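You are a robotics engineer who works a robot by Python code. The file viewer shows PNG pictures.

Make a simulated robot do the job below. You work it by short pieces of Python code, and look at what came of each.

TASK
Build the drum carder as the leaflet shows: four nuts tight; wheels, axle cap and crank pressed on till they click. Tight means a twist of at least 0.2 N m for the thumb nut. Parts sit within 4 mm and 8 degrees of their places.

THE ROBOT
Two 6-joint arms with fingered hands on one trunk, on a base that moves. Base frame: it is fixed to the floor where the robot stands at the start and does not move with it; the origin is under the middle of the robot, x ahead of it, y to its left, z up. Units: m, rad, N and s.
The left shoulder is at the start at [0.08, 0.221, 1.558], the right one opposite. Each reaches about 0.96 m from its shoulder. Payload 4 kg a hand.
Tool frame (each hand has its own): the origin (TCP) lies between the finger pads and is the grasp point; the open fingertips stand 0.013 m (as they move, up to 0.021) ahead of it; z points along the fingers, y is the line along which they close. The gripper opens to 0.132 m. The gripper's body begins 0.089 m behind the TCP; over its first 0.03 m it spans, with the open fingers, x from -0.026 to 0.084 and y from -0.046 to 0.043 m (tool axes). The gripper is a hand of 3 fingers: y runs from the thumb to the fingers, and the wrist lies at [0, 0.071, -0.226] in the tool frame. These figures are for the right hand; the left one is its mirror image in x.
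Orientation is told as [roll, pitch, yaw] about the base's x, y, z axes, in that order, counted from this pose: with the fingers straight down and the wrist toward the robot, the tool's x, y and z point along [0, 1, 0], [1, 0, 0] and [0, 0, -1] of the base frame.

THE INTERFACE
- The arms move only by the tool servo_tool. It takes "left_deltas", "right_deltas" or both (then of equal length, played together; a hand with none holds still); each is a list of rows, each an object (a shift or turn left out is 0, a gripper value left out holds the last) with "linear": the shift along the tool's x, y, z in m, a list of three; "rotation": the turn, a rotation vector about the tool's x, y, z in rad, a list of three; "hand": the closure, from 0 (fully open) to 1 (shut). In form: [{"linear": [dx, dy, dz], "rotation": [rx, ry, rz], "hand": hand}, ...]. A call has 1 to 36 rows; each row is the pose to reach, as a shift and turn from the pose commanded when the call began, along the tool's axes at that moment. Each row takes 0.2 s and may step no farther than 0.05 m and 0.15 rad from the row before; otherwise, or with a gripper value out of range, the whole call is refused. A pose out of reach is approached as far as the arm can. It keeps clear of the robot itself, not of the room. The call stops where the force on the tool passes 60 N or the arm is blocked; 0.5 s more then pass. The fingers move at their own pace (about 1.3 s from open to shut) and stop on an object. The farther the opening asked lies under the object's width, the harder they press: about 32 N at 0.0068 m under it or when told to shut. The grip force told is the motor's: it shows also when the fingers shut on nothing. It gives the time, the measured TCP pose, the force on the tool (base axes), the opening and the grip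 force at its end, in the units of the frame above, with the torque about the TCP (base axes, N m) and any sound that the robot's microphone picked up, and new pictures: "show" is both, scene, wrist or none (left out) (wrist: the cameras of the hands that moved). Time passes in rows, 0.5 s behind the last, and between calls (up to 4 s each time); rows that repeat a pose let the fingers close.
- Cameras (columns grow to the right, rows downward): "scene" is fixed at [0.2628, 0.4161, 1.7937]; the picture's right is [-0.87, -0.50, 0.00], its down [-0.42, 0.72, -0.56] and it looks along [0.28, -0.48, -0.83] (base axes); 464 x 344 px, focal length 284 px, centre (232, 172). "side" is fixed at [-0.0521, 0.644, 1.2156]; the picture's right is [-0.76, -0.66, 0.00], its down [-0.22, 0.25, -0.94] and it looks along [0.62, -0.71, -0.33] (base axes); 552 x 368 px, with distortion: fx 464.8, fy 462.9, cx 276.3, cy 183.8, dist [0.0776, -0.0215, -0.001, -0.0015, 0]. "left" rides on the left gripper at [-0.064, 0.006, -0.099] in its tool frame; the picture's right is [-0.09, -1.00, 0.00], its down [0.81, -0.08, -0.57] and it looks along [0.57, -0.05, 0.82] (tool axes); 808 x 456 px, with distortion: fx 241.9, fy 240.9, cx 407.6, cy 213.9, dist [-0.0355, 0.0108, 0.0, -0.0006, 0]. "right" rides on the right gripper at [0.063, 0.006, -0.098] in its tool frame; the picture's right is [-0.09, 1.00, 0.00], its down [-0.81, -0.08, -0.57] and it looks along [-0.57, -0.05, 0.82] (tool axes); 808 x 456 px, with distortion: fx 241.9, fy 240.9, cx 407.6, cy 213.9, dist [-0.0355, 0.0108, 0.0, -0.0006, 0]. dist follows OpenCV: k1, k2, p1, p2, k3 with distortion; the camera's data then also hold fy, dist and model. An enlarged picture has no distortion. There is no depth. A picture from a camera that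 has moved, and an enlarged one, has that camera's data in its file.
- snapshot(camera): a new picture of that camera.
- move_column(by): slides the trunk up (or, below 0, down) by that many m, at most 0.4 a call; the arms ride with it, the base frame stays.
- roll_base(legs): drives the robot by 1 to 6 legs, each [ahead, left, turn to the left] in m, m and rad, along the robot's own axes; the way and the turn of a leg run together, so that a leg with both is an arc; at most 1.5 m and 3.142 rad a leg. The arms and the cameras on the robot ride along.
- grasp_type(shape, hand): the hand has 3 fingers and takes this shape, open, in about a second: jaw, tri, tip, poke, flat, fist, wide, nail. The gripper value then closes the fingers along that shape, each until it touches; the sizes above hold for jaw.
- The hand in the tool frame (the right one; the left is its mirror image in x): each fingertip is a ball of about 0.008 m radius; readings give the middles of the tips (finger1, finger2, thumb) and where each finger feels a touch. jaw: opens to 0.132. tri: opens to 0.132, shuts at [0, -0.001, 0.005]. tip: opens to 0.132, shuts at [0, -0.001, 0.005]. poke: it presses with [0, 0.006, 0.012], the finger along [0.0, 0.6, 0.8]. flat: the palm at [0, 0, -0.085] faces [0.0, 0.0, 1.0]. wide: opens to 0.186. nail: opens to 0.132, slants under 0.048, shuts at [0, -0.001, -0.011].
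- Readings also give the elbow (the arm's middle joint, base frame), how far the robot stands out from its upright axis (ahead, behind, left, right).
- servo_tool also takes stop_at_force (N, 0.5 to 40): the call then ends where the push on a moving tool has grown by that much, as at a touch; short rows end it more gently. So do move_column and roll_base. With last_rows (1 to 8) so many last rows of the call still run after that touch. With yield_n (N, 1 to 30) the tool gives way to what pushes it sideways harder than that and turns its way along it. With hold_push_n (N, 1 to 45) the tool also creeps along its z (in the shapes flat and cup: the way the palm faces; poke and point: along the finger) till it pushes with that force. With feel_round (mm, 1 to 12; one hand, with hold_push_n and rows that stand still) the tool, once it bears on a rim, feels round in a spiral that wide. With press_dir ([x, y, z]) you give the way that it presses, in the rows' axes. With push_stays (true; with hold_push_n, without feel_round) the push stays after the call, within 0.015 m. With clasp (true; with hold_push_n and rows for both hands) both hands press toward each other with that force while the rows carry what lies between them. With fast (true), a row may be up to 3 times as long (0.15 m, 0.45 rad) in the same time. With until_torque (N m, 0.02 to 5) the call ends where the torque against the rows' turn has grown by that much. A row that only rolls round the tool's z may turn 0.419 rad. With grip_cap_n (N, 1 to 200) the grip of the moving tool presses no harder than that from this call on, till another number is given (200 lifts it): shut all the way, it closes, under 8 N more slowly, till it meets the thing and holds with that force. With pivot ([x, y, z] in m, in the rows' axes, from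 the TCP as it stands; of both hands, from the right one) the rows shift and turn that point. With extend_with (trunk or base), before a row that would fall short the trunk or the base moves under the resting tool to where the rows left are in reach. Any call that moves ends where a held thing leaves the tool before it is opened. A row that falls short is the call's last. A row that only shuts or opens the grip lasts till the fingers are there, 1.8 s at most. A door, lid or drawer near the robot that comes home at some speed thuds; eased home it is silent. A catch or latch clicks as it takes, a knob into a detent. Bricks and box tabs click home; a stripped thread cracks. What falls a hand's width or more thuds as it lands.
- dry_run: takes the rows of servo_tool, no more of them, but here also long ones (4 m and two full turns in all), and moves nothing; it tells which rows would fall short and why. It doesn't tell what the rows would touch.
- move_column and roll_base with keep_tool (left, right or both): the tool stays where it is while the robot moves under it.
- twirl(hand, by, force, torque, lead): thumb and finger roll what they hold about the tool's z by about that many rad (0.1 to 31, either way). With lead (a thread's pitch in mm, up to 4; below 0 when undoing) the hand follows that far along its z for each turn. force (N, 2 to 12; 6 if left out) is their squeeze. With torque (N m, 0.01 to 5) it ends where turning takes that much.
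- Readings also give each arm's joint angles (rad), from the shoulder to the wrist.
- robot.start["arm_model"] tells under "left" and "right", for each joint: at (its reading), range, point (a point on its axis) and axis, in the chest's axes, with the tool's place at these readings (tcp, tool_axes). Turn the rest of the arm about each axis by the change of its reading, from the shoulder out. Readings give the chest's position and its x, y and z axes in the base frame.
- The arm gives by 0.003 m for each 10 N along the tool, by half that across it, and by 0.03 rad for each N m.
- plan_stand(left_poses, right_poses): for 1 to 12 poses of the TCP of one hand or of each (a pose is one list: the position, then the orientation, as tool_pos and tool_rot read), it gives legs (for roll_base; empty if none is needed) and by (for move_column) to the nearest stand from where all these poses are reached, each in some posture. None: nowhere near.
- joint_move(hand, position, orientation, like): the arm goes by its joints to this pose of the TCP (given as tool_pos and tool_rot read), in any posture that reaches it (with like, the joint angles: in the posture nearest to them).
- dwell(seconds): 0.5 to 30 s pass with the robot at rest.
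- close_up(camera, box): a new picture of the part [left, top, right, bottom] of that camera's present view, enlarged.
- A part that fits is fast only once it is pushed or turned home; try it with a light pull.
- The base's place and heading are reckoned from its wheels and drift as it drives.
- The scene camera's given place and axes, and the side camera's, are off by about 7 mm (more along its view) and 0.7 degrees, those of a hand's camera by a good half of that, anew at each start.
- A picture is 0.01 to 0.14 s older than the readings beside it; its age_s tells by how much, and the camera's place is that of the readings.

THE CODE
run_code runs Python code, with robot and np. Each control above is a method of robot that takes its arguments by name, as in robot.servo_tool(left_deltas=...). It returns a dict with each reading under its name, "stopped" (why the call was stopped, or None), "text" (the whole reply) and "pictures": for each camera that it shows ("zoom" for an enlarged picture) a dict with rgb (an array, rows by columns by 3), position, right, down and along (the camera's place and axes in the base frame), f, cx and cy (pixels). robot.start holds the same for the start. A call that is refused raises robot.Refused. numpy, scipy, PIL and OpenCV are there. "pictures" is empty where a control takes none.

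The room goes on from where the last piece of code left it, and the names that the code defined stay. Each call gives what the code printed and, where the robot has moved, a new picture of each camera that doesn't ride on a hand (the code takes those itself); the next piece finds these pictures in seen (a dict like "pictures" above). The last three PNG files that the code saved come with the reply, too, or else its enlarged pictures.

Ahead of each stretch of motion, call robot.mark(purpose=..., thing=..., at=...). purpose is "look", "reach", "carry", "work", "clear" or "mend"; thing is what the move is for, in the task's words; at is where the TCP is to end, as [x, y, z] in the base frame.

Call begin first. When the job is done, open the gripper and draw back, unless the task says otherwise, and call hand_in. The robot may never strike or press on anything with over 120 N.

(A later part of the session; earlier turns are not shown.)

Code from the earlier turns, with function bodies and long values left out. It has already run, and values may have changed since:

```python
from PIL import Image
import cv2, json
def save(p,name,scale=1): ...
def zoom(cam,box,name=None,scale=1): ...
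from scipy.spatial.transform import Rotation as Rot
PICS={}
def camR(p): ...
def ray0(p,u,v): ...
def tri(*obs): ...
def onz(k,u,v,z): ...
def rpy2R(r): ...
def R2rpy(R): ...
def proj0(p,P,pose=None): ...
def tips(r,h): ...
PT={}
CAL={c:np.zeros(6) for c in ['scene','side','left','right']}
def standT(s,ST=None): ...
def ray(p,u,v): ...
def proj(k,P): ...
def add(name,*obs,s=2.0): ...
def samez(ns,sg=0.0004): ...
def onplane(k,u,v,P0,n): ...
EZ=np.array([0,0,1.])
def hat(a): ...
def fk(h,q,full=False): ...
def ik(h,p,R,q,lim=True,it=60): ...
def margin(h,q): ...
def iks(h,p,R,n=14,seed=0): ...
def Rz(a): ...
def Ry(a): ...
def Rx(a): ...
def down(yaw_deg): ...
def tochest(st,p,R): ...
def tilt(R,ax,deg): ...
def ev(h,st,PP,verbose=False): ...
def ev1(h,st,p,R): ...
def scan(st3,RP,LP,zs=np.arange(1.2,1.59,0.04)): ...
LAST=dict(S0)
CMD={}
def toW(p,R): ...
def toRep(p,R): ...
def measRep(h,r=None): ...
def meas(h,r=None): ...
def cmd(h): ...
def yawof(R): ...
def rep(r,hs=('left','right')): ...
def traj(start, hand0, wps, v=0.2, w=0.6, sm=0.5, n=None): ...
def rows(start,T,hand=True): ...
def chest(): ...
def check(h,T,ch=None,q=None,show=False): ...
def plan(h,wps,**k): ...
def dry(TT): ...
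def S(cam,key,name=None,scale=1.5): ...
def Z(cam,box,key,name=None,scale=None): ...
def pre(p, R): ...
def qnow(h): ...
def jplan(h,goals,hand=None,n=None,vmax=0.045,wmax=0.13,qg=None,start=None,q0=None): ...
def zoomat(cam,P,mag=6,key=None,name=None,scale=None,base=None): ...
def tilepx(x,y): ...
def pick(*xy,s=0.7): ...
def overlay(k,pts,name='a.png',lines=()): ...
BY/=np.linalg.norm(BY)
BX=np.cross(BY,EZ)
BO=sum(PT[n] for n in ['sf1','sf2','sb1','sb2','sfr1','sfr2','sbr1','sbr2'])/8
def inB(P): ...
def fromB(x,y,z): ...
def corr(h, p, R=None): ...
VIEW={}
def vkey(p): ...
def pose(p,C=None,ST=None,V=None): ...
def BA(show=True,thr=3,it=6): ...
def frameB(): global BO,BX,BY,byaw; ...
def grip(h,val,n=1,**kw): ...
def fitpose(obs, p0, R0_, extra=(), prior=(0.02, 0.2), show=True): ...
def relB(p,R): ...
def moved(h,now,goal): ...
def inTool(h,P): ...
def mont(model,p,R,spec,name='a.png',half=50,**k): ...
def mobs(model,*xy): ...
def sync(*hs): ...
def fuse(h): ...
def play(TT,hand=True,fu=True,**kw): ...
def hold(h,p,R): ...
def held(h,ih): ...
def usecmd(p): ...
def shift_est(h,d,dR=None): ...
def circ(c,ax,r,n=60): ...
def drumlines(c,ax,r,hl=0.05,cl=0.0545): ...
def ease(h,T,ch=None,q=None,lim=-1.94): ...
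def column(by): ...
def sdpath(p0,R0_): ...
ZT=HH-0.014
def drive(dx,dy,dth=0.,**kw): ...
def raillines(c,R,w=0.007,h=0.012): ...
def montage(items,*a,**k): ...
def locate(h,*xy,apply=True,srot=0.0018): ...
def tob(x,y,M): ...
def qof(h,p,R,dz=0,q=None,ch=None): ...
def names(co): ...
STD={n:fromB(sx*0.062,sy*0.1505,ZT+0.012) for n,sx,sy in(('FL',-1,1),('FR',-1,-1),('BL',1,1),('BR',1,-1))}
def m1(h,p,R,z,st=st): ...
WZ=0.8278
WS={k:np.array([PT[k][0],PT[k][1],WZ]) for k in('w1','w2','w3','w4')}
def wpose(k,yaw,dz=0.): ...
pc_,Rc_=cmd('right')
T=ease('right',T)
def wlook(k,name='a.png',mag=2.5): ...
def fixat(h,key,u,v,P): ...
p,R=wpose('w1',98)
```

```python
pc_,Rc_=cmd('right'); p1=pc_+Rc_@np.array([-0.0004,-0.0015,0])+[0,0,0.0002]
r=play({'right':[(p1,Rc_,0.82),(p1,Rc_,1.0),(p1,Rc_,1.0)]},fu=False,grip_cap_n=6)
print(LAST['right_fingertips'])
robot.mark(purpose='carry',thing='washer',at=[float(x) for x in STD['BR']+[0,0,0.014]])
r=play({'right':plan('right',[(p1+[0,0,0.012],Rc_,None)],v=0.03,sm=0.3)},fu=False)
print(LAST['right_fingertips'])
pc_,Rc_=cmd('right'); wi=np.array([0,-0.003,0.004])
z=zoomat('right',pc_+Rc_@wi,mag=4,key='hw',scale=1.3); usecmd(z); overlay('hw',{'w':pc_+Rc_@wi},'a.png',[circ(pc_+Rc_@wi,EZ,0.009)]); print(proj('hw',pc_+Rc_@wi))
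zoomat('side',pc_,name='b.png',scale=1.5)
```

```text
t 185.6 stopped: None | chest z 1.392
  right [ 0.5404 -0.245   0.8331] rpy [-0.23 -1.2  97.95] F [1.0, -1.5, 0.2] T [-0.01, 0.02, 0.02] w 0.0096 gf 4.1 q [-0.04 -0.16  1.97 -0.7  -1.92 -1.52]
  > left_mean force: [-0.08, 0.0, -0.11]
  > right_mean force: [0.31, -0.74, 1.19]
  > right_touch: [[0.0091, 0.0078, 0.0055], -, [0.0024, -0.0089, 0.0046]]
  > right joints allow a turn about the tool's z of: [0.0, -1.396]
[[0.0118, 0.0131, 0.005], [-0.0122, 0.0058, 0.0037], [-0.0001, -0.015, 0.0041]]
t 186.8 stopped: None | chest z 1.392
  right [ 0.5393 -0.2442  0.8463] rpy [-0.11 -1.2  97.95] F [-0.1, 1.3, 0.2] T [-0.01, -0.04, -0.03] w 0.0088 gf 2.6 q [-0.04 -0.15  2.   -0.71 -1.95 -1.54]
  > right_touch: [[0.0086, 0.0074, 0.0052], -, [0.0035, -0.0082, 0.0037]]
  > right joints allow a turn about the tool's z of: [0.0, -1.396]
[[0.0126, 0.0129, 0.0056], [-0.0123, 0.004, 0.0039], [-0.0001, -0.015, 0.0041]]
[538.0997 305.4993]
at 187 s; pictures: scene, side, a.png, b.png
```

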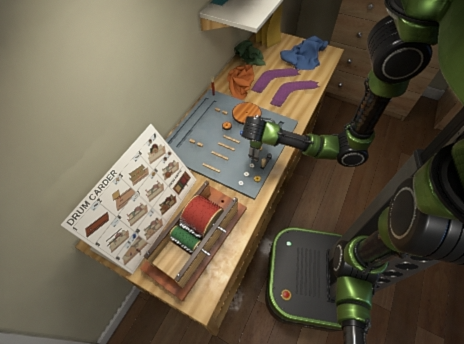

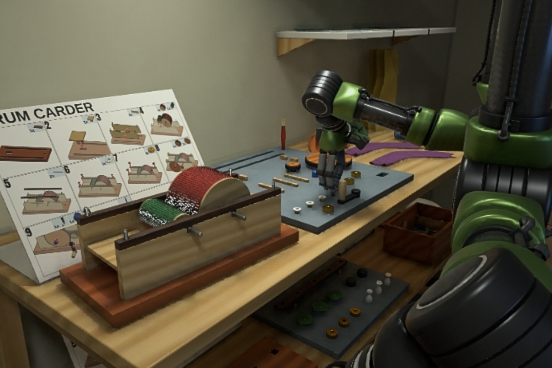

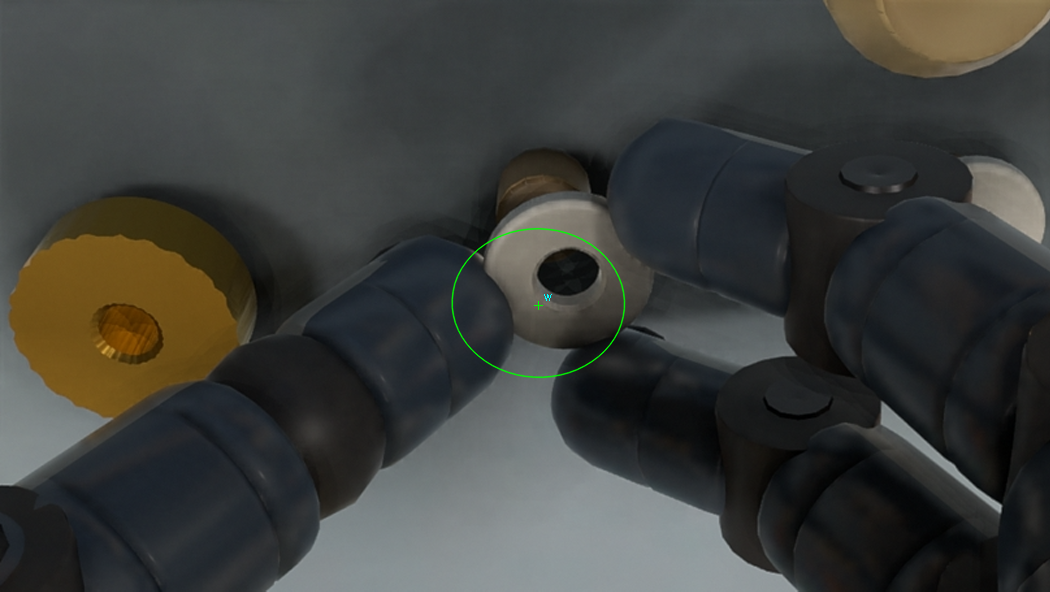

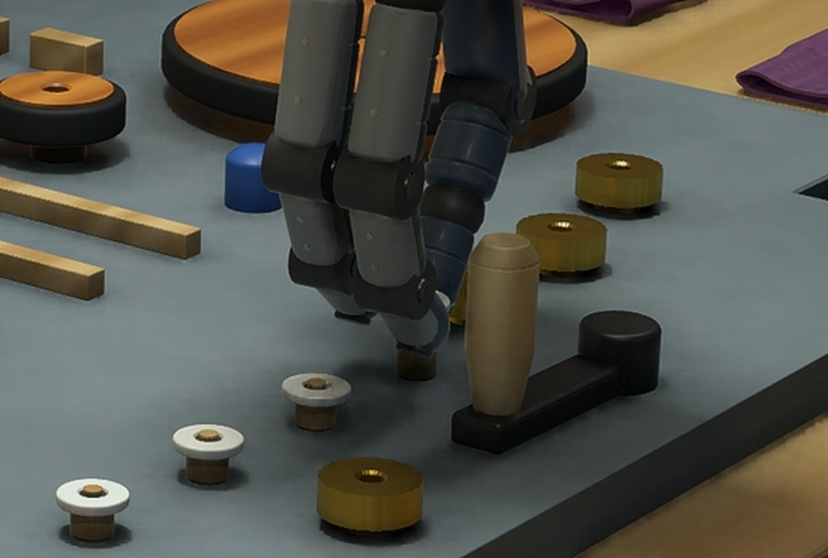

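```python
TIPZ=BO[2]+ZT+0.0268
def intool(h,key,u,v,zt):
    pc,Rc=cmd(h); P=onplane(key,u,v,pc+Rc@np.array([0,0,zt]),Rc[:,2]); return Rc.T@(P-pc)
wi=intool('right','hw',568,274,0.0033); print(wi)
def overstud(n,yaw,wi,gap,tl=-1.5):
    R=down(yaw)@Rot.from_rotvec([np.radians(tl),0,0]).as_matrix()
    return np.array([STD[n][0],STD[n][1],TIPZ+gap])-R@wi,R
p,R=overstud('BR',170,wi,0.0023+0.004)
pc_,Rc_=cmd('right')
T=plan('right',[(pc_+[0.008,0,0.055],down(105),None,0.12),(p+[-0.01,-0.07,0.03],down(160)),(p+[0,0,0.022],R,None,0.12),(p,R,None,0.05)],v=0.22,w=0.7)
T=ease('right',T); check('right',T)
r=play({'right':T})
def slook(n,wi,rad=0.009,mag=6):
    pc,Rc=cmd('right'); W=pc+Rc@wi; tip=np.array([STD[n][0],STD[n][1],TIPZ]); ims=[]
    for cam,key,m,sc in(('right','hw',4,1.0),('side','sw',6,1.6),('scene','cw',6,1.6)):
        z=zoomat(cam,W,mag=m,key=key,scale=sc)
        if cam=='right': usecmd(z)
        overlay(key,{'':W,'t':tip},{'right':'a','side':'b','scene':'c'}[cam]+'.png',[circ(W,EZ,rad)]); print(cam,'W',proj(key,W).round(1),'tip',proj(key,tip).round(1))
slook('BR',wi)
```

```text
[0.0039 0.0005 0.0033]
 check right 17 rows; margin(row,joint) (np.float64(0.061), 2, 4) max dq 0.08 ik err 0.0 q end [-0.43  0.29  1.76 -0.54 -1.62 -2.32]
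t 190.6 stopped: None | chest z 1.3916
  right [0.6228 0.0189 0.9413] rpy [  0.    -1.38 169.85] F [-0.1, -0.9, -0.3] T [0.01, -0.05, 0.01] w 0.0087 gf 2.7 q [-0.44  0.29  1.77 -0.55 -1.63 -2.31]
  > right_touch: [[0.0089, 0.0069, 0.0052], -, [0.0029, -0.008, 0.0044]]
  > right joints allow a turn about the tool's z of: [0.698, -0.698]
right W [395.9 240.6] tip [396.5 216.1]
side W [442.8 297.2] tip [445.4 325.4]
scene W [371.9 275.2] tip [374.4 283.9]
at 191 s; pictures: scene, side, a.png, b.png, c.png
```

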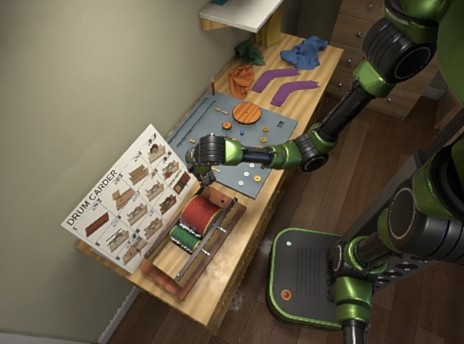

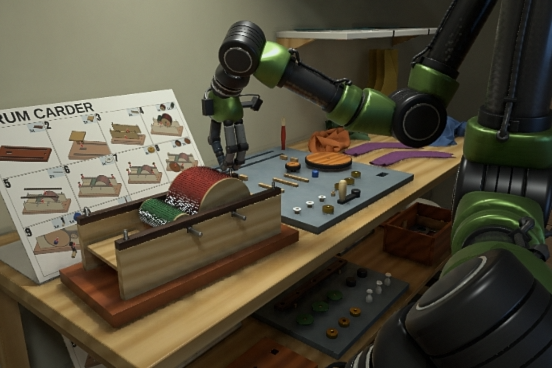

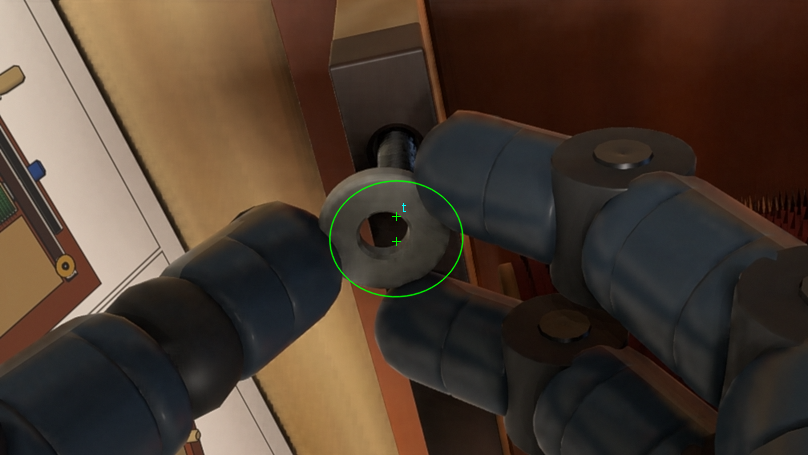

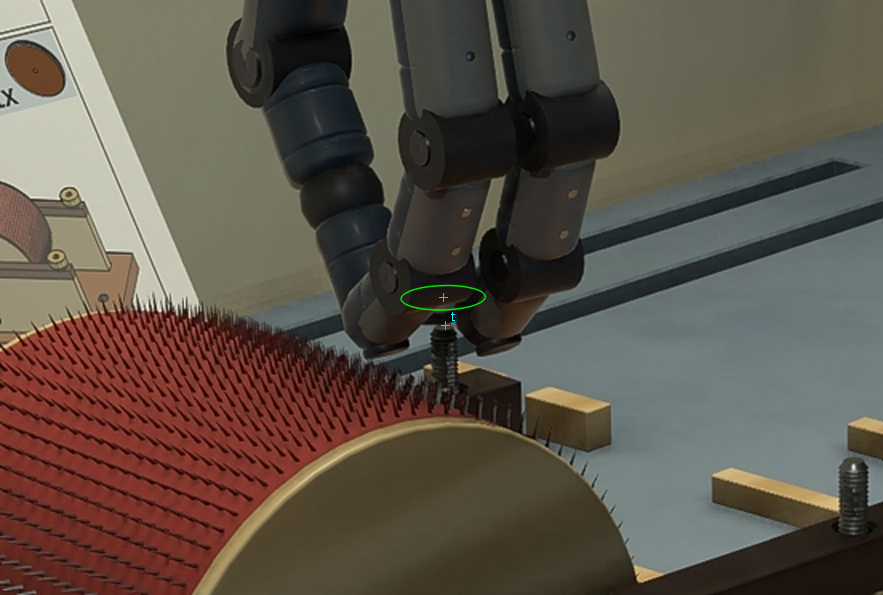

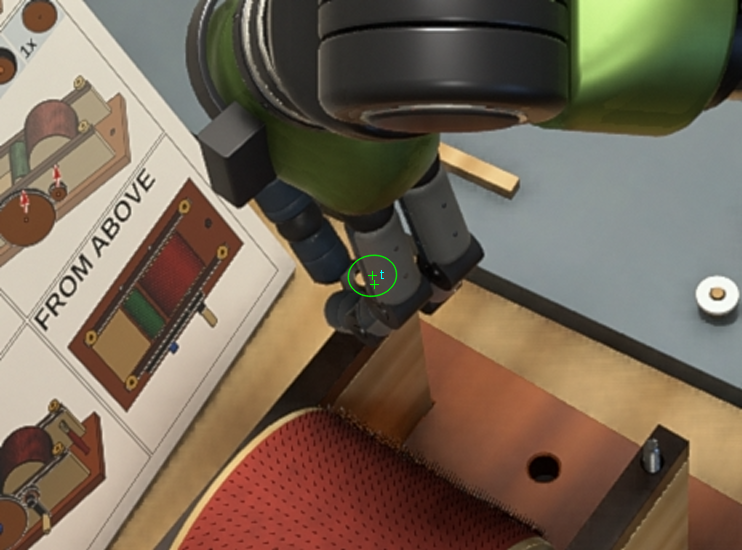

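```python
s=robot.snapshot(camera='right'); print([k for k in s if k!='pictures'], s['text'][:300])
pic=s['pictures']['right']; print({k:v for k,v in pic.items() if k!='rgb'})
print(CAL)
out=[]
for k,p in PICS.items():
    if p.get('cam')=='right' and 'tool' in p:
        pm,Rm=p['tool']['right']; out.append((k,(Rm.T@(np.array(p['position'])-pm)*1000).round(1),np.degrees(Rot.from_matrix(Rm.T@camR(p)).as_rotvec()).round(2)))
seen_=set()
for o in out:
    t=tuple(o[1])
    if t not in seen_: seen_.add(t); print(o)
```

```text
['stopped', 'text', 'taken'] taken
{'position': array([ 0.6065, -0.0416,  1.0389]), 'right': array([-0.9638,  0.2657,  0.0221]), 'down': array([0.2301, 0.7877, 0.5715]), 'along': array([ 0.1344,  0.5559, -0.8203]), 'f': 241.9, 'cx': 407.6, 'cy': 213.9, 'fy': 240.9, 'dist': array([-0.0355,  0.0108,  0.    , -0.0006,  0.    ]), 'model': 'radial', 'age_s': 0.116}
{'scene': array([-0.0071, -0.0087,  0.006 , -0.0018,  0.0015, -0.0008]), 'side': array([-0.0006, -0.0042, -0.0047,  0.004 , -0.0015,  0.0022]), 'left': array([-0.0044, -0.0067, -0.0035, -0.0037,  0.0014,  0.0083]), 'right': array([-0.0031,  0.0088, -0.0053,  0.0015,  0.0029, -0.0121])}
('r1', array([ 62. ,   5.5, -97.9]), array([-26.37, -29.15,  91.99]))
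('r3', array([ 66.1,   6.2, -98.3]), array([-26.58, -29.15,  92.23]))
('r6', array([ 63.5,   3.7, -99.2]), array([-26.5 , -29.08,  92.14]))
('r7', array([ 63.9,   4.3, -96.9]), array([-26.56, -29.11,  91.96]))
('r8', array([ 64. ,   4.2, -99. ]), array([-26.38, -29.13,  92.11]))
('rK', array([ 63. ,   4.9, -97.2]), array([-26.52, -29.1 ,  91.92]))
('r9', array([ 63.9,   3.3, -97.1]), array([-26.36, -29.15,  91.87]))
('r10', array([ 63.2,   5.5, -97.5]), array([-26.52, -29.07,  92.02]))
('r11', array([ 62.9,   3.8, -97.7]), array([-26.6 , -29.06,  92.05]))
('r12', array([ 60.8,   1.7, -97.5]), array([-26.57, -28.97,  92.07]))
('r13', array([ 61.4,   4.9, -97.9]), array([-26.5 , -29.06,  92.07]))
('r14', array([ 62.9,   5.7, -98. ]), array([-26.52, -29.01,  92.01]))
('r15', array([ 64.8,   3.8, -97.2]), array([-26.59, -29.08,  92.06]))
('r17', array([ 64.4,   3.9, -96.7]), array([-26.62, -29.12,  92.05]))
('r18', array([ 64.4,   5.3, -96.5]), array([-26.56, -29.24,  92.  ]))
('r19', array([ 64.7,   4.6, -98.4]), array([-26.48, -29.05,  92.14]))
('z362', array([ 64.1,   3.4, -96.8]), array([-26.4 , -29.06,  92.09]))
('h1', array([ 60.8,   6. , -98.2]), array([-26.54, -29.15,  92.11]))
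('z423', array([ 62.4,   4.8, -97.8]), array([-26.5 , -29.15,  91.95]))
('z440', array([ 63.8,   3.9, -97.5]), array([-26.61, -29.09,  92.07]))
('z445', array([ 64. ,   6.5, -95.3]), array([-26.5 , -29.1 ,  92.08]))
('hw', array([ 64. ,   4.9, -97.5]), array([-26.38, -29.04,  91.87]))
at 191 s; pictures: none, as the robot has not moved
```

```python
U={tuple(o[1]):o for o in out}
MOUNT={'right':(np.mean([o[1] for o in U.values()],0)/1000,Rot.from_rotvec(np.radians(np.mean([o[2] for o in U.values()],0))).as_matrix())}
print(MOUNT)
def usecmd(p):
    h=p['cam']; pc,Rc=CMD[h]; o=np.array(p['position']); R=camR(p); mo,mR=MOUNT[h]
    VIEW[vkey(p)]=np.r_[Rot.from_matrix(R.T@Rc@mR).as_rotvec(),R.T@(pc+Rc@mo-o)]
def enh(key,gam=0.6):
    p=PICS[key]; im=np.asarray(p['rgb']).astype(float); g=np.percentile(im,99.5); p['rgb']=(np.clip(im/max(g,1),0,1)**gam*255).astype(np.uint8)
def hlook(n,wi,rad=0.009,hole=0.0035,h='right',name='a.png',mag=5,gam=0.6):
    pc,Rc=cmd(h); W=pc+Rc@wi; foot=STD[n]; tip=np.array([foot[0],foot[1],TIPZ])
    z=zoomat(h,(W+foot)/2,mag=mag,key='hw',scale=1.5); usecmd(z); enh('hw',gam)
    e=np.sign(inB(foot)[1]); cs=[foot+e*0.0145*BY+s*0.007*BX for s in(-1,1)]
    overlay('hw',{'':W,' ':tip,'  ':cs[0],'   ':cs[1]},name,[circ(W,EZ,rad),circ(foot,EZ,0.0045)])
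    print('W',proj('hw',W).round(1),'tip',proj('hw',tip).round(1),'foot',proj('hw',foot).round(1),'corners',[proj('hw',c).round(1) for c in cs])
hlook('BR',wi)
Image.fromarray(cv2.resize(PICS['hw']['rgb'],None,fx=1.5,fy=1.5,interpolation=cv2.INTER_CUBIC)).save('b.png')
```

```text
{'right': (array([ 0.0634,  0.0046, -0.0976]), array([[-0.093 , -0.8147, -0.5723],
       [ 0.9957, -0.0761, -0.0534],
       [-0.    , -0.5748,  0.8183]]))}
W [609.8 403.8] tip [610.5 357.7] foot [606.3 271.1] corners [array([656.9,  83.1]), array([478.6, 120.4])]
at 191 s; pictures: a.png, b.png
```

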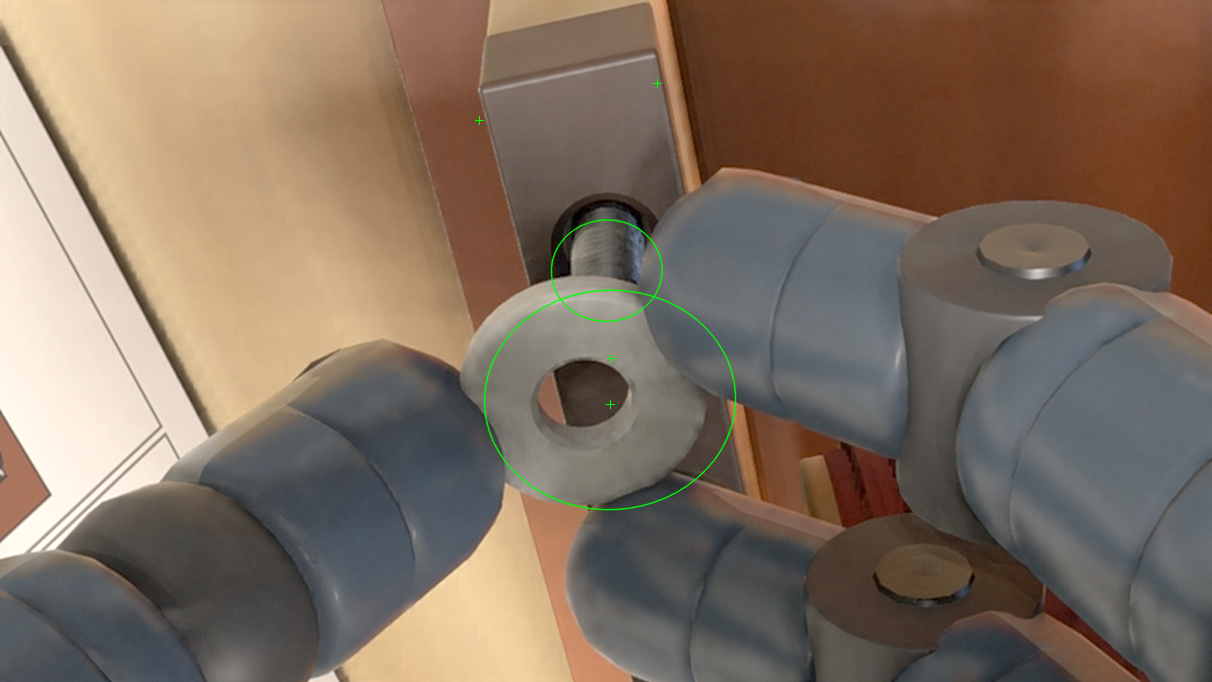

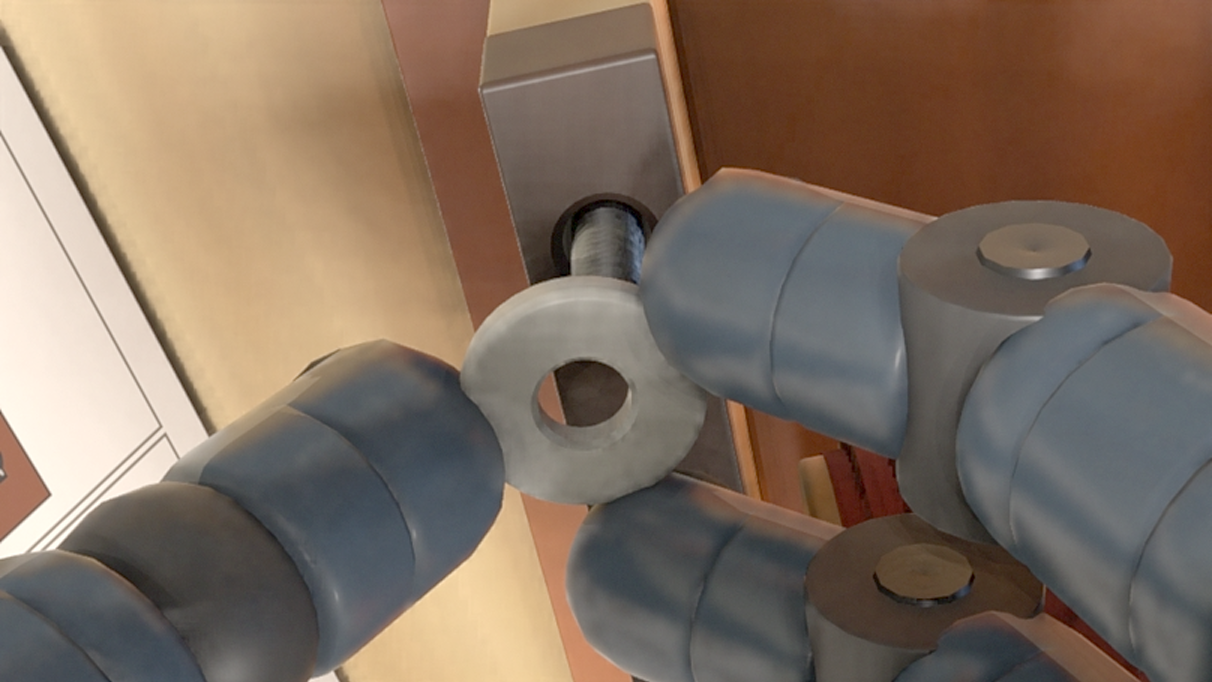

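```python
wi=intool('right','hw',583,403,0.0054); print(wi)
fixat('right','hw',607,243,STD['BR'])
p,R=overstud('BR',170,wi,0.0023+0.0012)
r=play({'right':plan('right',[(p,R,None)],v=0.012,sm=0.2)},fu=False)
hlook('BR',wi)
```

```text
[ 0.0029 -0.0015  0.0054]
shift est mm [0.7 2.4 0. ]
t 191.5 stopped: None | chest z 1.3916
  right [0.6198 0.0151 0.9399] rpy [  0.    -1.38 169.85] F [-0.5, 1.2, 1.2] T [0.03, 0.02, -0.03] w 0.0087 gf 3.3 q [-0.44  0.27  1.78 -0.55 -1.63 -2.31]
  > right_touch: [[0.0095, 0.0076, 0.0048], -, [0.0031, -0.008, 0.0046]]
  > right joints allow a turn about the tool's z of: [0.698, -0.698]
W [601.7 395.5] tip [601.2 372.2] foot [599.3 284. ] corners [array([648.2,  97.8]), array([470.5, 134.8])]
at 191 s; pictures: scene, side, a.png
```

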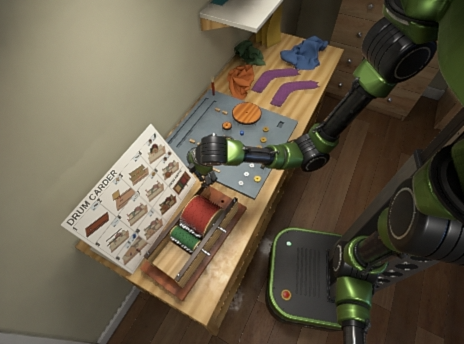

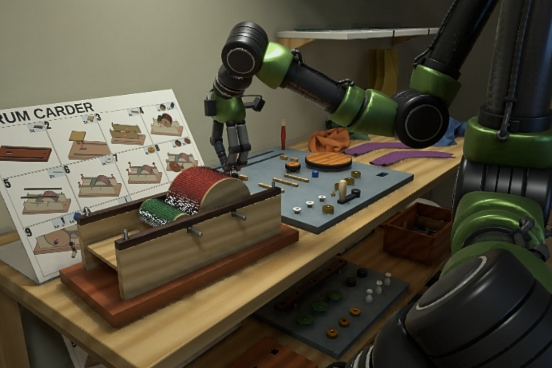

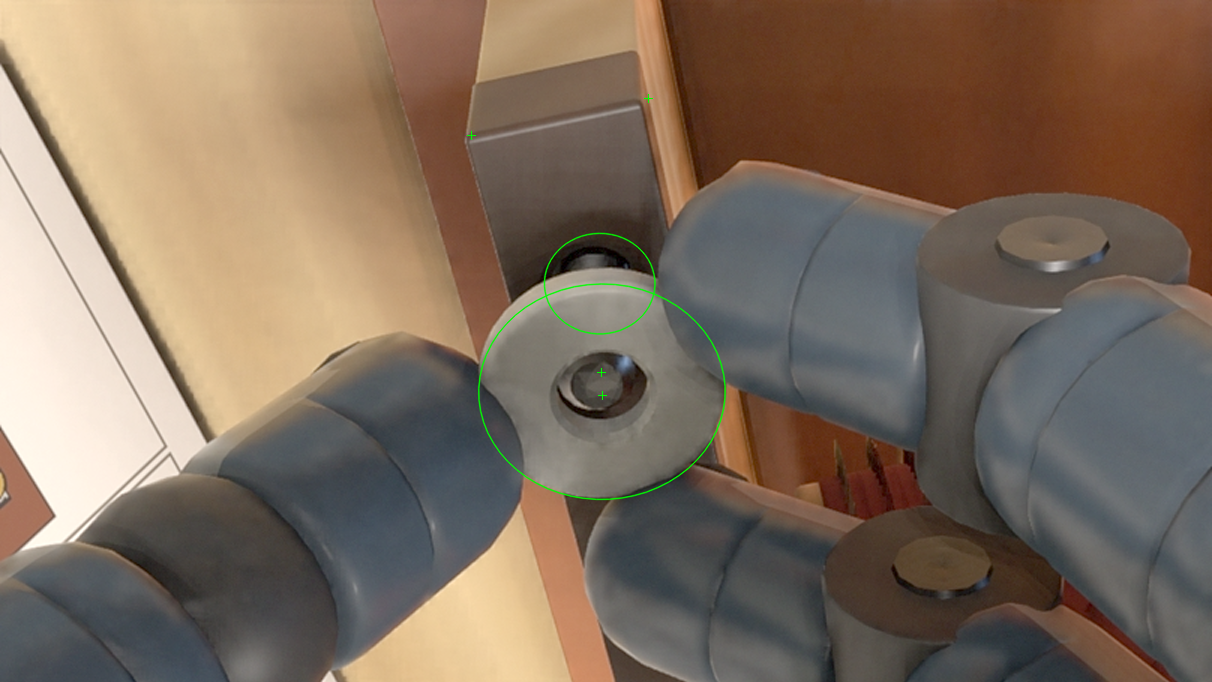

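```python
pc_,Rc_=cmd('right'); d=Rc_@np.array([-0.0006,-0.0003,0]); d[2]=0
r=play({'right':plan('right',[(pc_+d+[0,0,-0.001],None,None,0.008),(pc_+d+[0,0,-0.008],None,None,0.015)],sm=0.2)},fu=False,stop_at_force=2.5)
hlook('BR',wi)
```

```text
t 192.9 stopped: None | chest z 1.3916
  right [0.62   0.0159 0.933 ] rpy [  0.    -1.38 169.85] F [-0.5, -0.3, -0.1] T [0.01, 0.0, -0.03] w 0.0088 gf 3.1 q [-0.44  0.27  1.77 -0.55 -1.61 -2.3 ]
  > right_touch: [[0.0085, 0.0066, 0.0053], -, [0.0036, -0.0074, 0.0045]]
  > right joints allow a turn about the tool's z of: [0.698, -0.698]
W [597.9 372.6] tip [601.9 396.3] foot [599.5 299.6] corners [array([651.3, 106. ]), array([464.1, 144.6])]
at 193 s; pictures: scene, side, a.png
```

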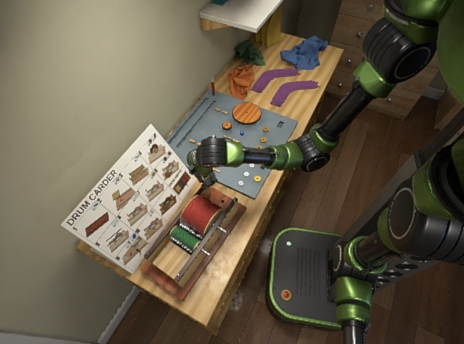

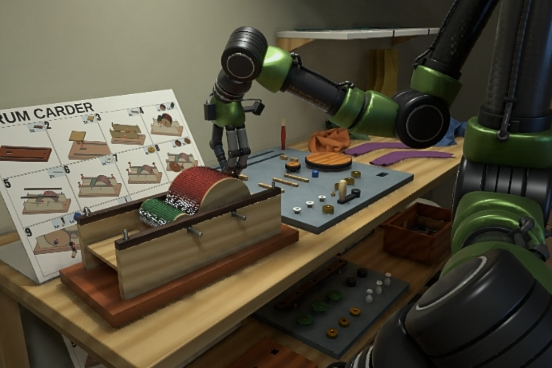

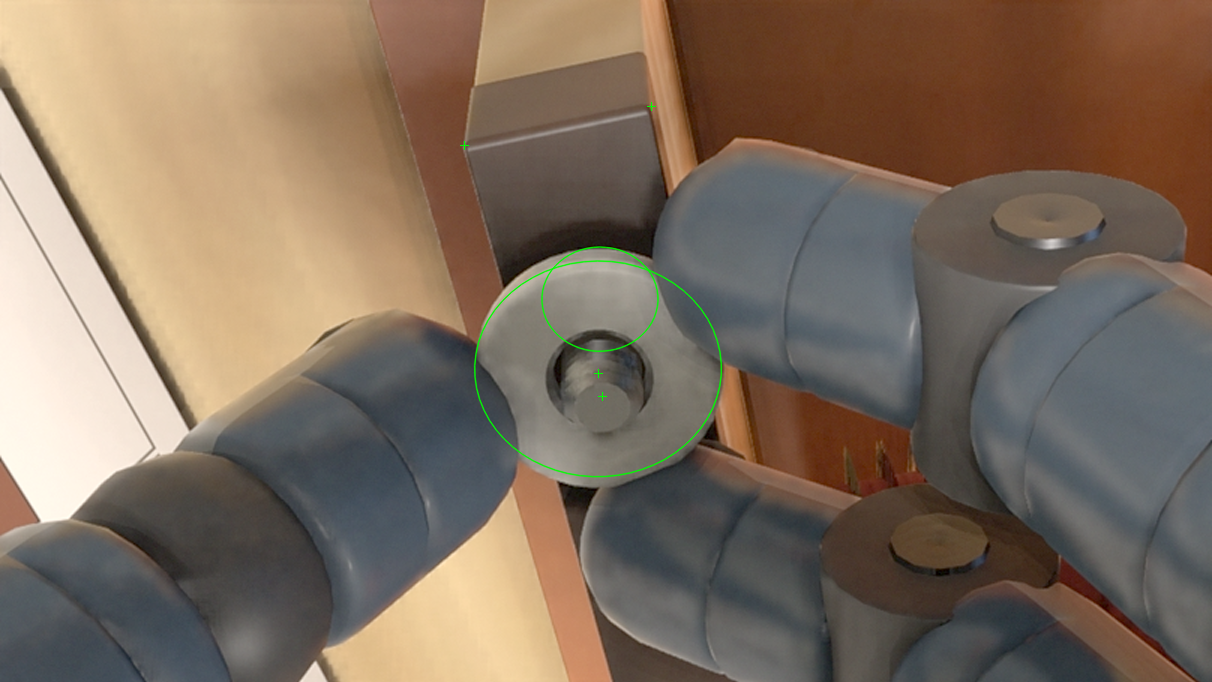

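```python
def release(val=0.8,thing='washer'):
    pc,Rc=cmd('right'); robot.mark(purpose='clear',thing=thing,at=[float(x) for x in pc+[0,0,0.03]])
    return play({'right':[(pc,Rc,val)]},fu=False,grip_cap_n=6)
def wpose(k,yaw,dz=0.):
    R=down(yaw)@Rot.from_rotvec([np.radians(-0.7),0,0]).as_matrix()
    p=WS[k]-R@np.array([0,-0.0022,0.0]); p[2]=0.8324+dz; return p,R
def wlook(k,name='a.png',mag=3.5,P=None,rad=0.009):
    P=WS[k] if P is None else P
    z=zoomat('right',P,mag=mag,key='hw',scale=1.3); usecmd(z); enh('hw',0.8)
    overlay('hw',{k:P},name,[circ(P,EZ,rad)]); print('pred px',proj('hw',P))
release()
zoomat('right',STD['BR'],mag=4,name='b.png',scale=1.0)
pc_,Rc_=cmd('right'); p,R=wpose('w2',140)
T=plan('right',[(pc_+[0,0,0.022],None,None,0.08),(pc_+[-0.01,-0.06,0.022],down(162)),(p+[0.008,0.015,0.075],R,0.8),(p+[0,0,0.045],R,0.8,0.12),(p+[0,0,0.018],R,0.8,0.08)],v=0.25,w=0.7)
T=ease('right',T); check('right',T)
robot.mark(purpose='reach',thing='washer',at=[float(x) for x in p])
r=play({'right':T}); wlook('w2')
zoomat('side',STD['BR'],name='c.png',scale=1.2)
```

```text
t 194.0 stopped: None | chest z 1.3916
  right [0.6201 0.0157 0.9329] rpy [  0.    -1.38 169.85] F [-0.1, 0.3, -0.4] T [-0.01, -0.02, -0.01] w 0.0245 gf 0.0 q [-0.44  0.27  1.77 -0.55 -1.61 -2.3 ]
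  > left_mean force: [-0.09, -0.19, -0.22]
  > right_mean force: [-0.16, 0.37, 0.0]
  > right joints allow a turn about the tool's z of: [0.698, -0.698]
 check right 12 rows; margin(row,joint) (np.float64(0.257), 5, 4) max dq 0.1 ik err 0.0 q end [-0.18 -0.22  2.08 -0.64 -1.59 -2.  ]
t 196.8 stopped: None | chest z 1.3923
  right [ 0.5356 -0.1992  0.8511] rpy [ -0.17  -0.86 140.  ] F [0.7, 0.8, 0.1] T [0.01, 0.0, -0.02] w 0.025 gf 0.0 q [-0.18 -0.24  2.09 -0.64 -1.59 -2.  ]
  > right joints allow a turn about the tool's z of: [0.524, -0.873]
pred px [512.4856 294.0878]
at 197 s; pictures: scene, side, b.png, a.png, c.png
```

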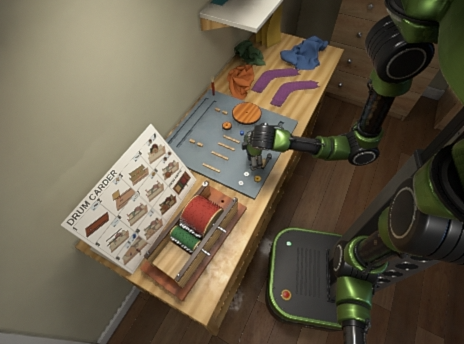

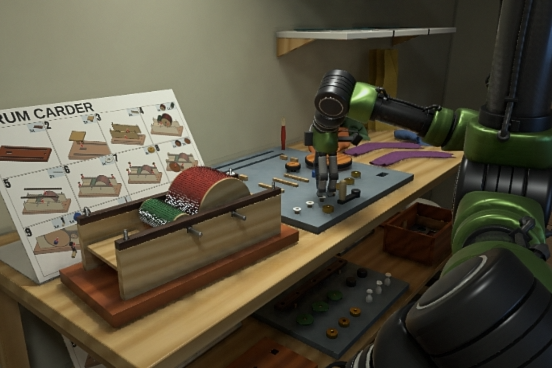

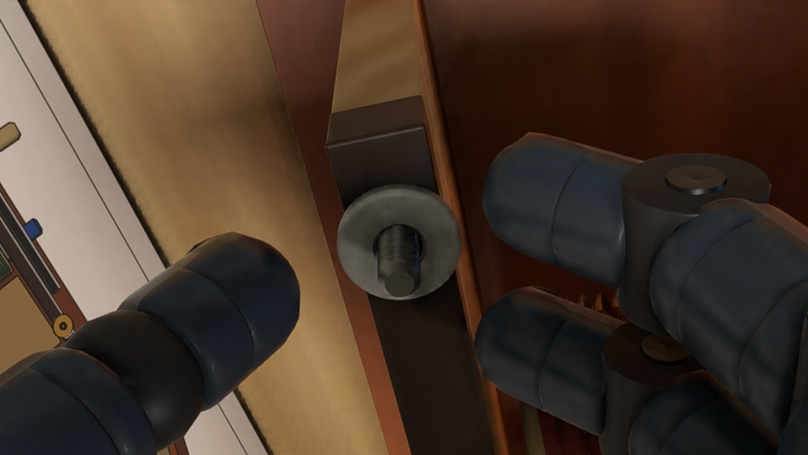

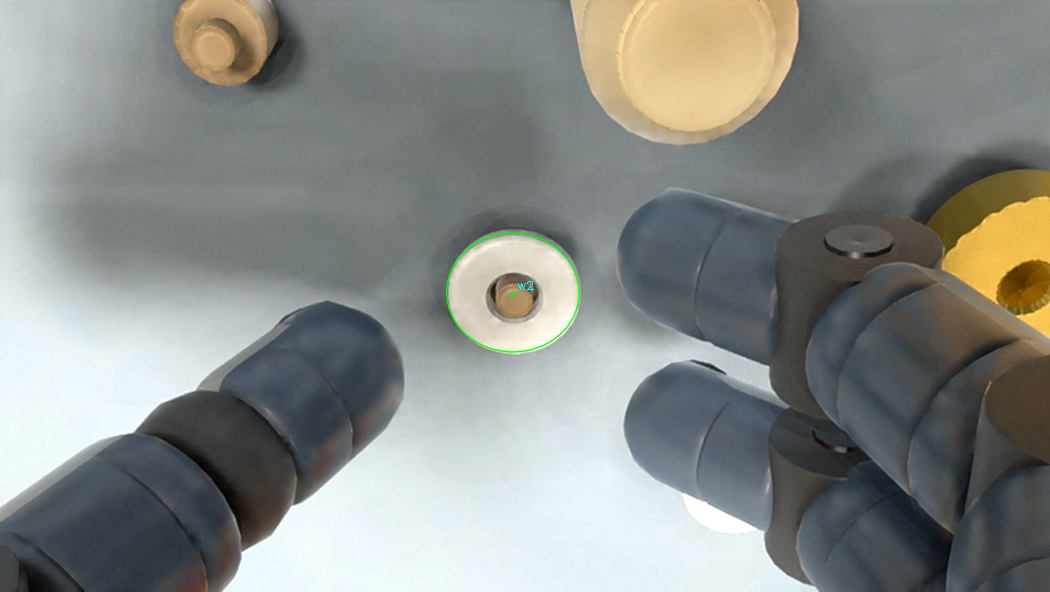

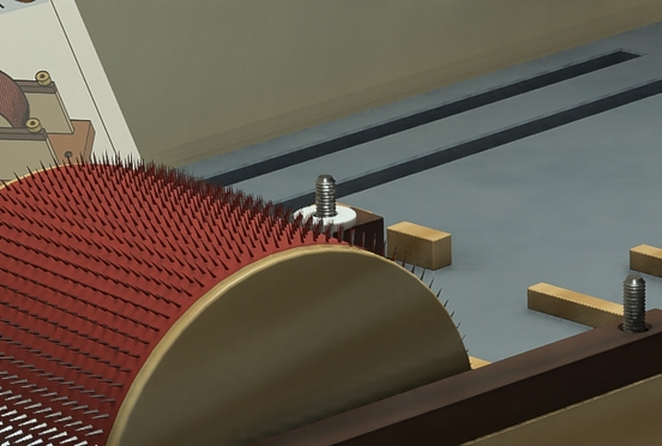

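```python
def wpick(k,yaw,stud):
    p,R=wpose(k,yaw)
    r=play({'right':plan('right',[(p+[0,0,0.008],R,None,0.025),(p+[0,0,-0.0005],R,None,0.015)],sm=0.2)},stop_at_force=2,fu=False)
    pc,Rc=cmd('right'); p1=pc+[0,0,0.0002 if r['stopped'] else 0]
    r=play({'right':[(p1,Rc,1.0),(p1,Rc,1.0)]},fu=False,grip_cap_n=6); print(LAST['right_fingertips'])
    robot.mark(purpose='carry',thing='washer',at=[float(x) for x in STD[stud]+[0,0,0.014]])
    r=play({'right':plan('right',[(p1+[0,0,0.012],Rc,None)],v=0.03,sm=0.3)},fu=False); print(LAST['right_fingertips'])
    pc,Rc=cmd('right'); wlook('in hand',mag=5,P=pc+Rc@np.array([0,-0.0025,0.0054]))
fixat('right','hw',513,295,WS['w2'])
wpick('w2',140,'FR')
```

```text
shift est mm [-0.  -0.1  0. ]
t 198.9 stopped: stopped in row 6 (right hand): the force on the tool changed by as much as was asked; the commanded pose now lies on the row's line, as far along as the tool got | chest z 1.3923
  right [ 0.5382 -0.1967  0.8329] rpy [ -0.06  -0.74 139.89] F [0.7, -0.3, 0.9] T [-0.04, -0.03, 0.02] w 0.0254 gf 0.0 q [-0.18 -0.24  2.04 -0.64 -1.55 -1.97]
  > right_touch: [-, -, [0.0014, -0.0241, 0.0139]]
  > right joints allow a turn about the tool's z of: [0.698, -0.873]
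  > stopped in row 6 (right hand): the force on the tool changed by as much as was asked; the commanded pose now lies on the row's line, as far along as the tool got
  (on line) [ 0.5359 -0.1967  0.8329]
t 200.2 stopped: None | chest z 1.3923
  right [ 0.5381 -0.197   0.8329] rpy [ -0.06  -0.74 139.89] F [1.3, -1.0, 0.7] T [-0.02, -0.03, 0.02] w 0.0071 gf 5.2 q [-0.18 -0.24  2.04 -0.64 -1.55 -1.97]
  > right_touch: [[0.0073, 0.006, 0.0045], [-0.0066, 0.0056, 0.0052], [0.0015, -0.0076, 0.0058]]
  > right joints allow a turn about the tool's z of: [0.698, -0.873]
[[0.0108, 0.0092, 0.0049], [-0.0116, 0.0113, 0.0046], [0.0004, -0.0139, 0.0037]]
t 201.6 stopped: None | chest z 1.3923
  right [ 0.5363 -0.1975  0.8459] rpy [ -0.11  -0.8  139.83] F [-0.5, -0.4, 0.1] T [-0.01, -0.01, 0.0] w 0.0049 gf 5.6 q [-0.18 -0.23  2.07 -0.64 -1.58 -1.99]
  > right_touch: [[0.0082, 0.0053, 0.0047], [-0.0067, 0.0048, 0.005], [0.0009, -0.0076, 0.0043]]
  > right joints allow a turn about the tool's z of: [0.698, -0.873]
[[0.0119, 0.0068, 0.005], [-0.0125, 0.0099, 0.0053], [-0.0002, -0.0116, 0.0031]]
pred px [504.6573 301.925 ]
at 202 s; pictures: scene, side, a.png
```

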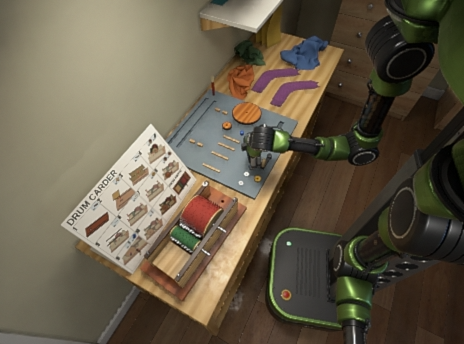

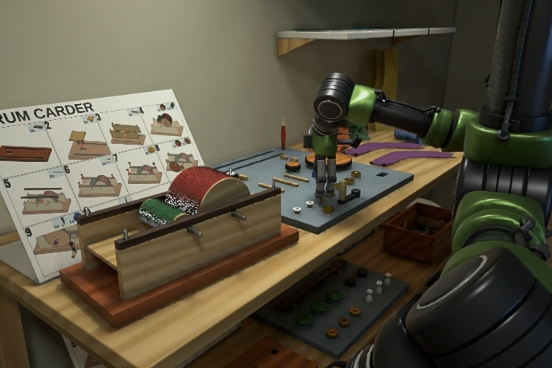

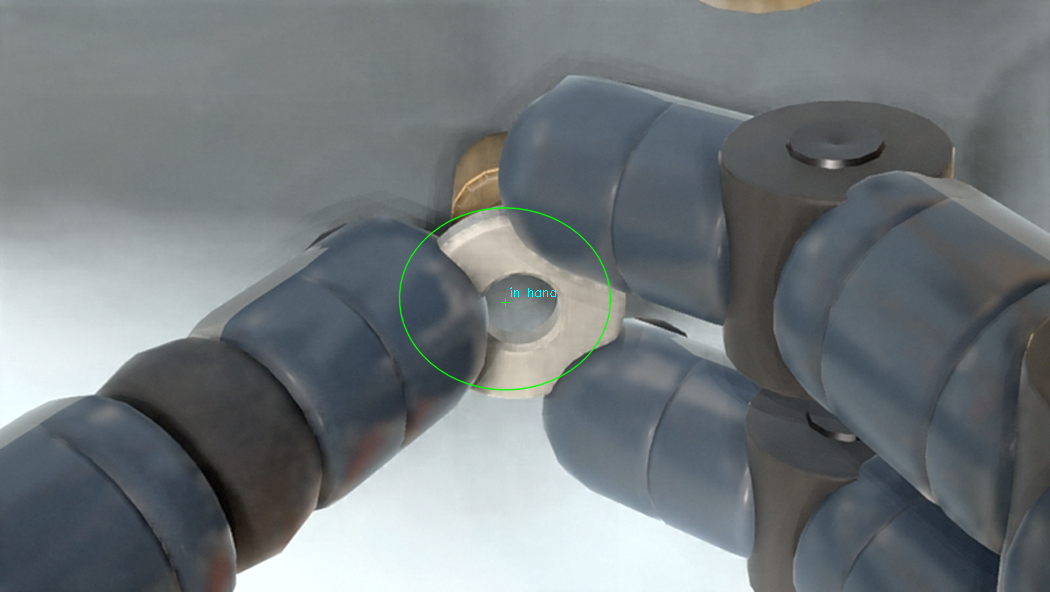

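```python
wi=intool('right','hw',517,312,0.0054); print(wi)
def wcarry(stud,yaw,wi,via,cap=2.5):
    p,R=overstud(stud,yaw,wi,0.0023+0.003,tl=-0.7)
    T=plan('right',via+[(p+[0,0,0.02],R,None,0.12),(p,R,None,0.05)],v=0.22,w=0.7)
    T=ease('right',T); check('right',T)
    r=play({'right':T},grip_cap_n=cap); print(LAST['right_fingertips']); hlook(stud,wi)
pc_,Rc_=cmd('right')
wcarry('FR',185,wi,[(pc_+[0.006,0.005,0.05],down(145),None,0.12),(STD['FR']+[0.01,-0.07,0.05],down(178))])
```

```text
[-0.0011 -0.0015  0.0054]
 check right 14 rows; margin(row,joint) (np.float64(0.282), 7, 4) max dq 0.09 ik err 0.0 q end [-0.66  0.06  2.06 -0.54 -1.66 -2.38]
t 204.8 stopped: None | chest z 1.3922
  right [0.4953 0.0191 0.9415] rpy [  -0.23   -0.69 -174.95] F [0.2, 0.8, -0.2] T [-0.04, -0.02, -0.01] w 0.0037 gf 2.4 q [-0.66  0.05  2.08 -0.54 -1.66 -2.38]
  > right_touch: [[0.0076, 0.0057, 0.0053], [-0.0072, 0.0047, 0.0047], [0.0007, -0.0083, 0.0037]]
  > right joints allow a turn about the tool's z of: [0.524, -0.524]
[[0.0125, 0.0089, 0.0053], [-0.0125, 0.0099, 0.0053], [0.0002, -0.0121, 0.0037]]
W [611.  397.6] tip [612.4 363.3] foot [612.4 274. ] corners [array([710. , 113.7]), array([532.6, 104.5])]
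at 205 s; pictures: scene, side, a.png
```

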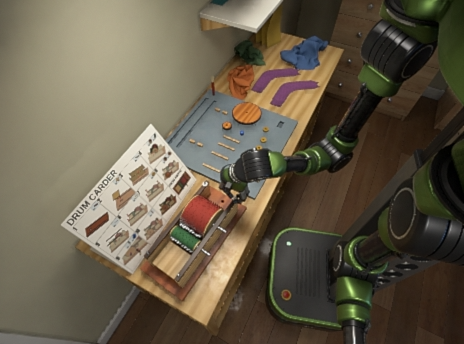

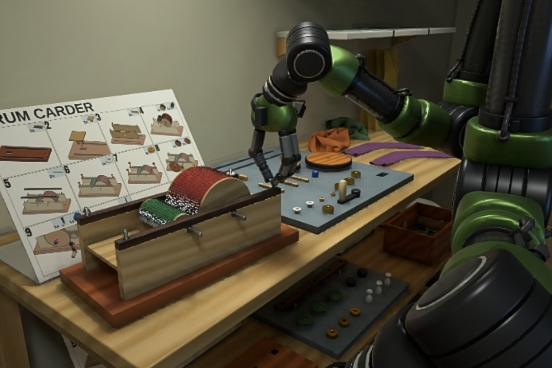

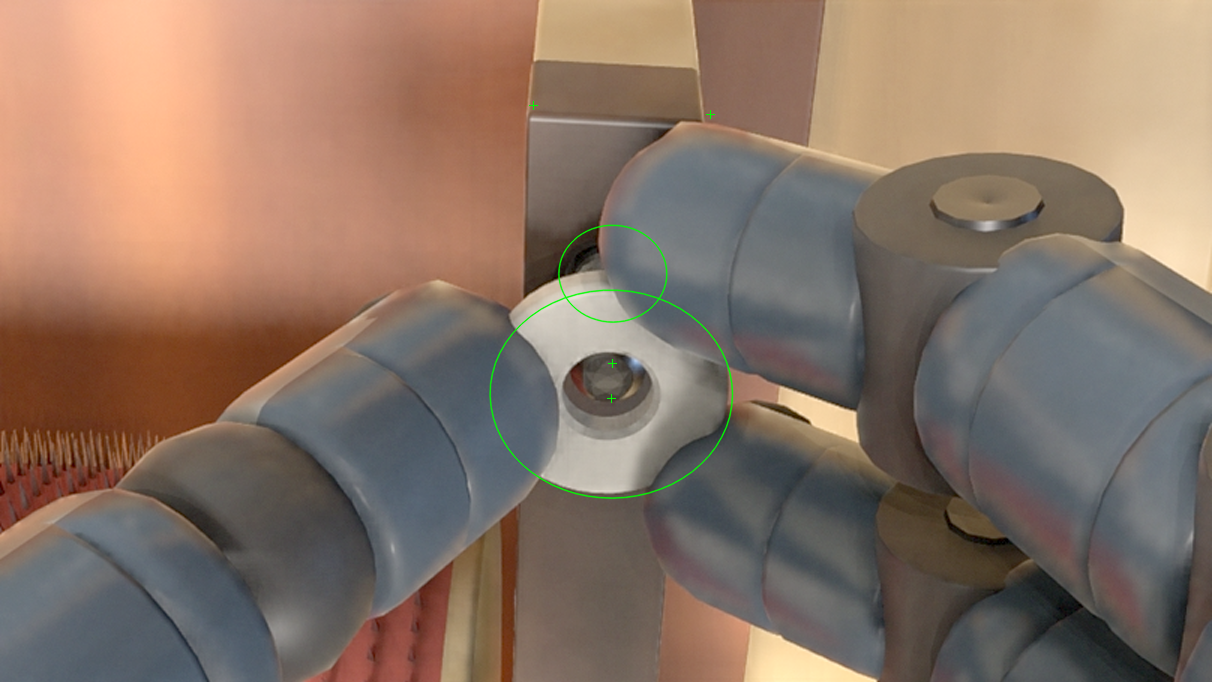

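```python
def wdown(stud,dx,dy,depth=0.0098):
    pc,Rc=cmd('right'); d=Rc@np.array([dx,dy,0]); d[2]=0
    r=play({'right':plan('right',[(pc+d+[0,0,-0.0015],None,None,0.008),(pc+d+[0,0,-depth],None,None,0.015)],sm=0.2)},fu=False,stop_at_force=2.5)
    hlook(stud,wi)
wdown('FR',-0.0011,-0.0004)
```

```text
t 206.4 stopped: None | chest z 1.3922
  right [0.4951 0.0203 0.9315] rpy [  -0.23   -0.69 -174.95] F [-0.3, -0.4, 0.7] T [-0.02, 0.0, -0.02] w 0.0037 gf 2.8 q [-0.67  0.04  2.05 -0.54 -1.64 -2.36]
  > right_touch: [[0.0099, 0.0064, 0.0095], [-0.0071, 0.0043, 0.0051], [-0.0006, -0.0077, 0.0037]]
  > right joints allow a turn about the tool's z of: [0.698, -0.524]
W [603.3 375.3] tip [608.8 395.9] foot [608.4 296.3] corners [array([712.7, 128.2]), array([523.6, 118.6])]
at 206 s; pictures: scene, side, a.png
```

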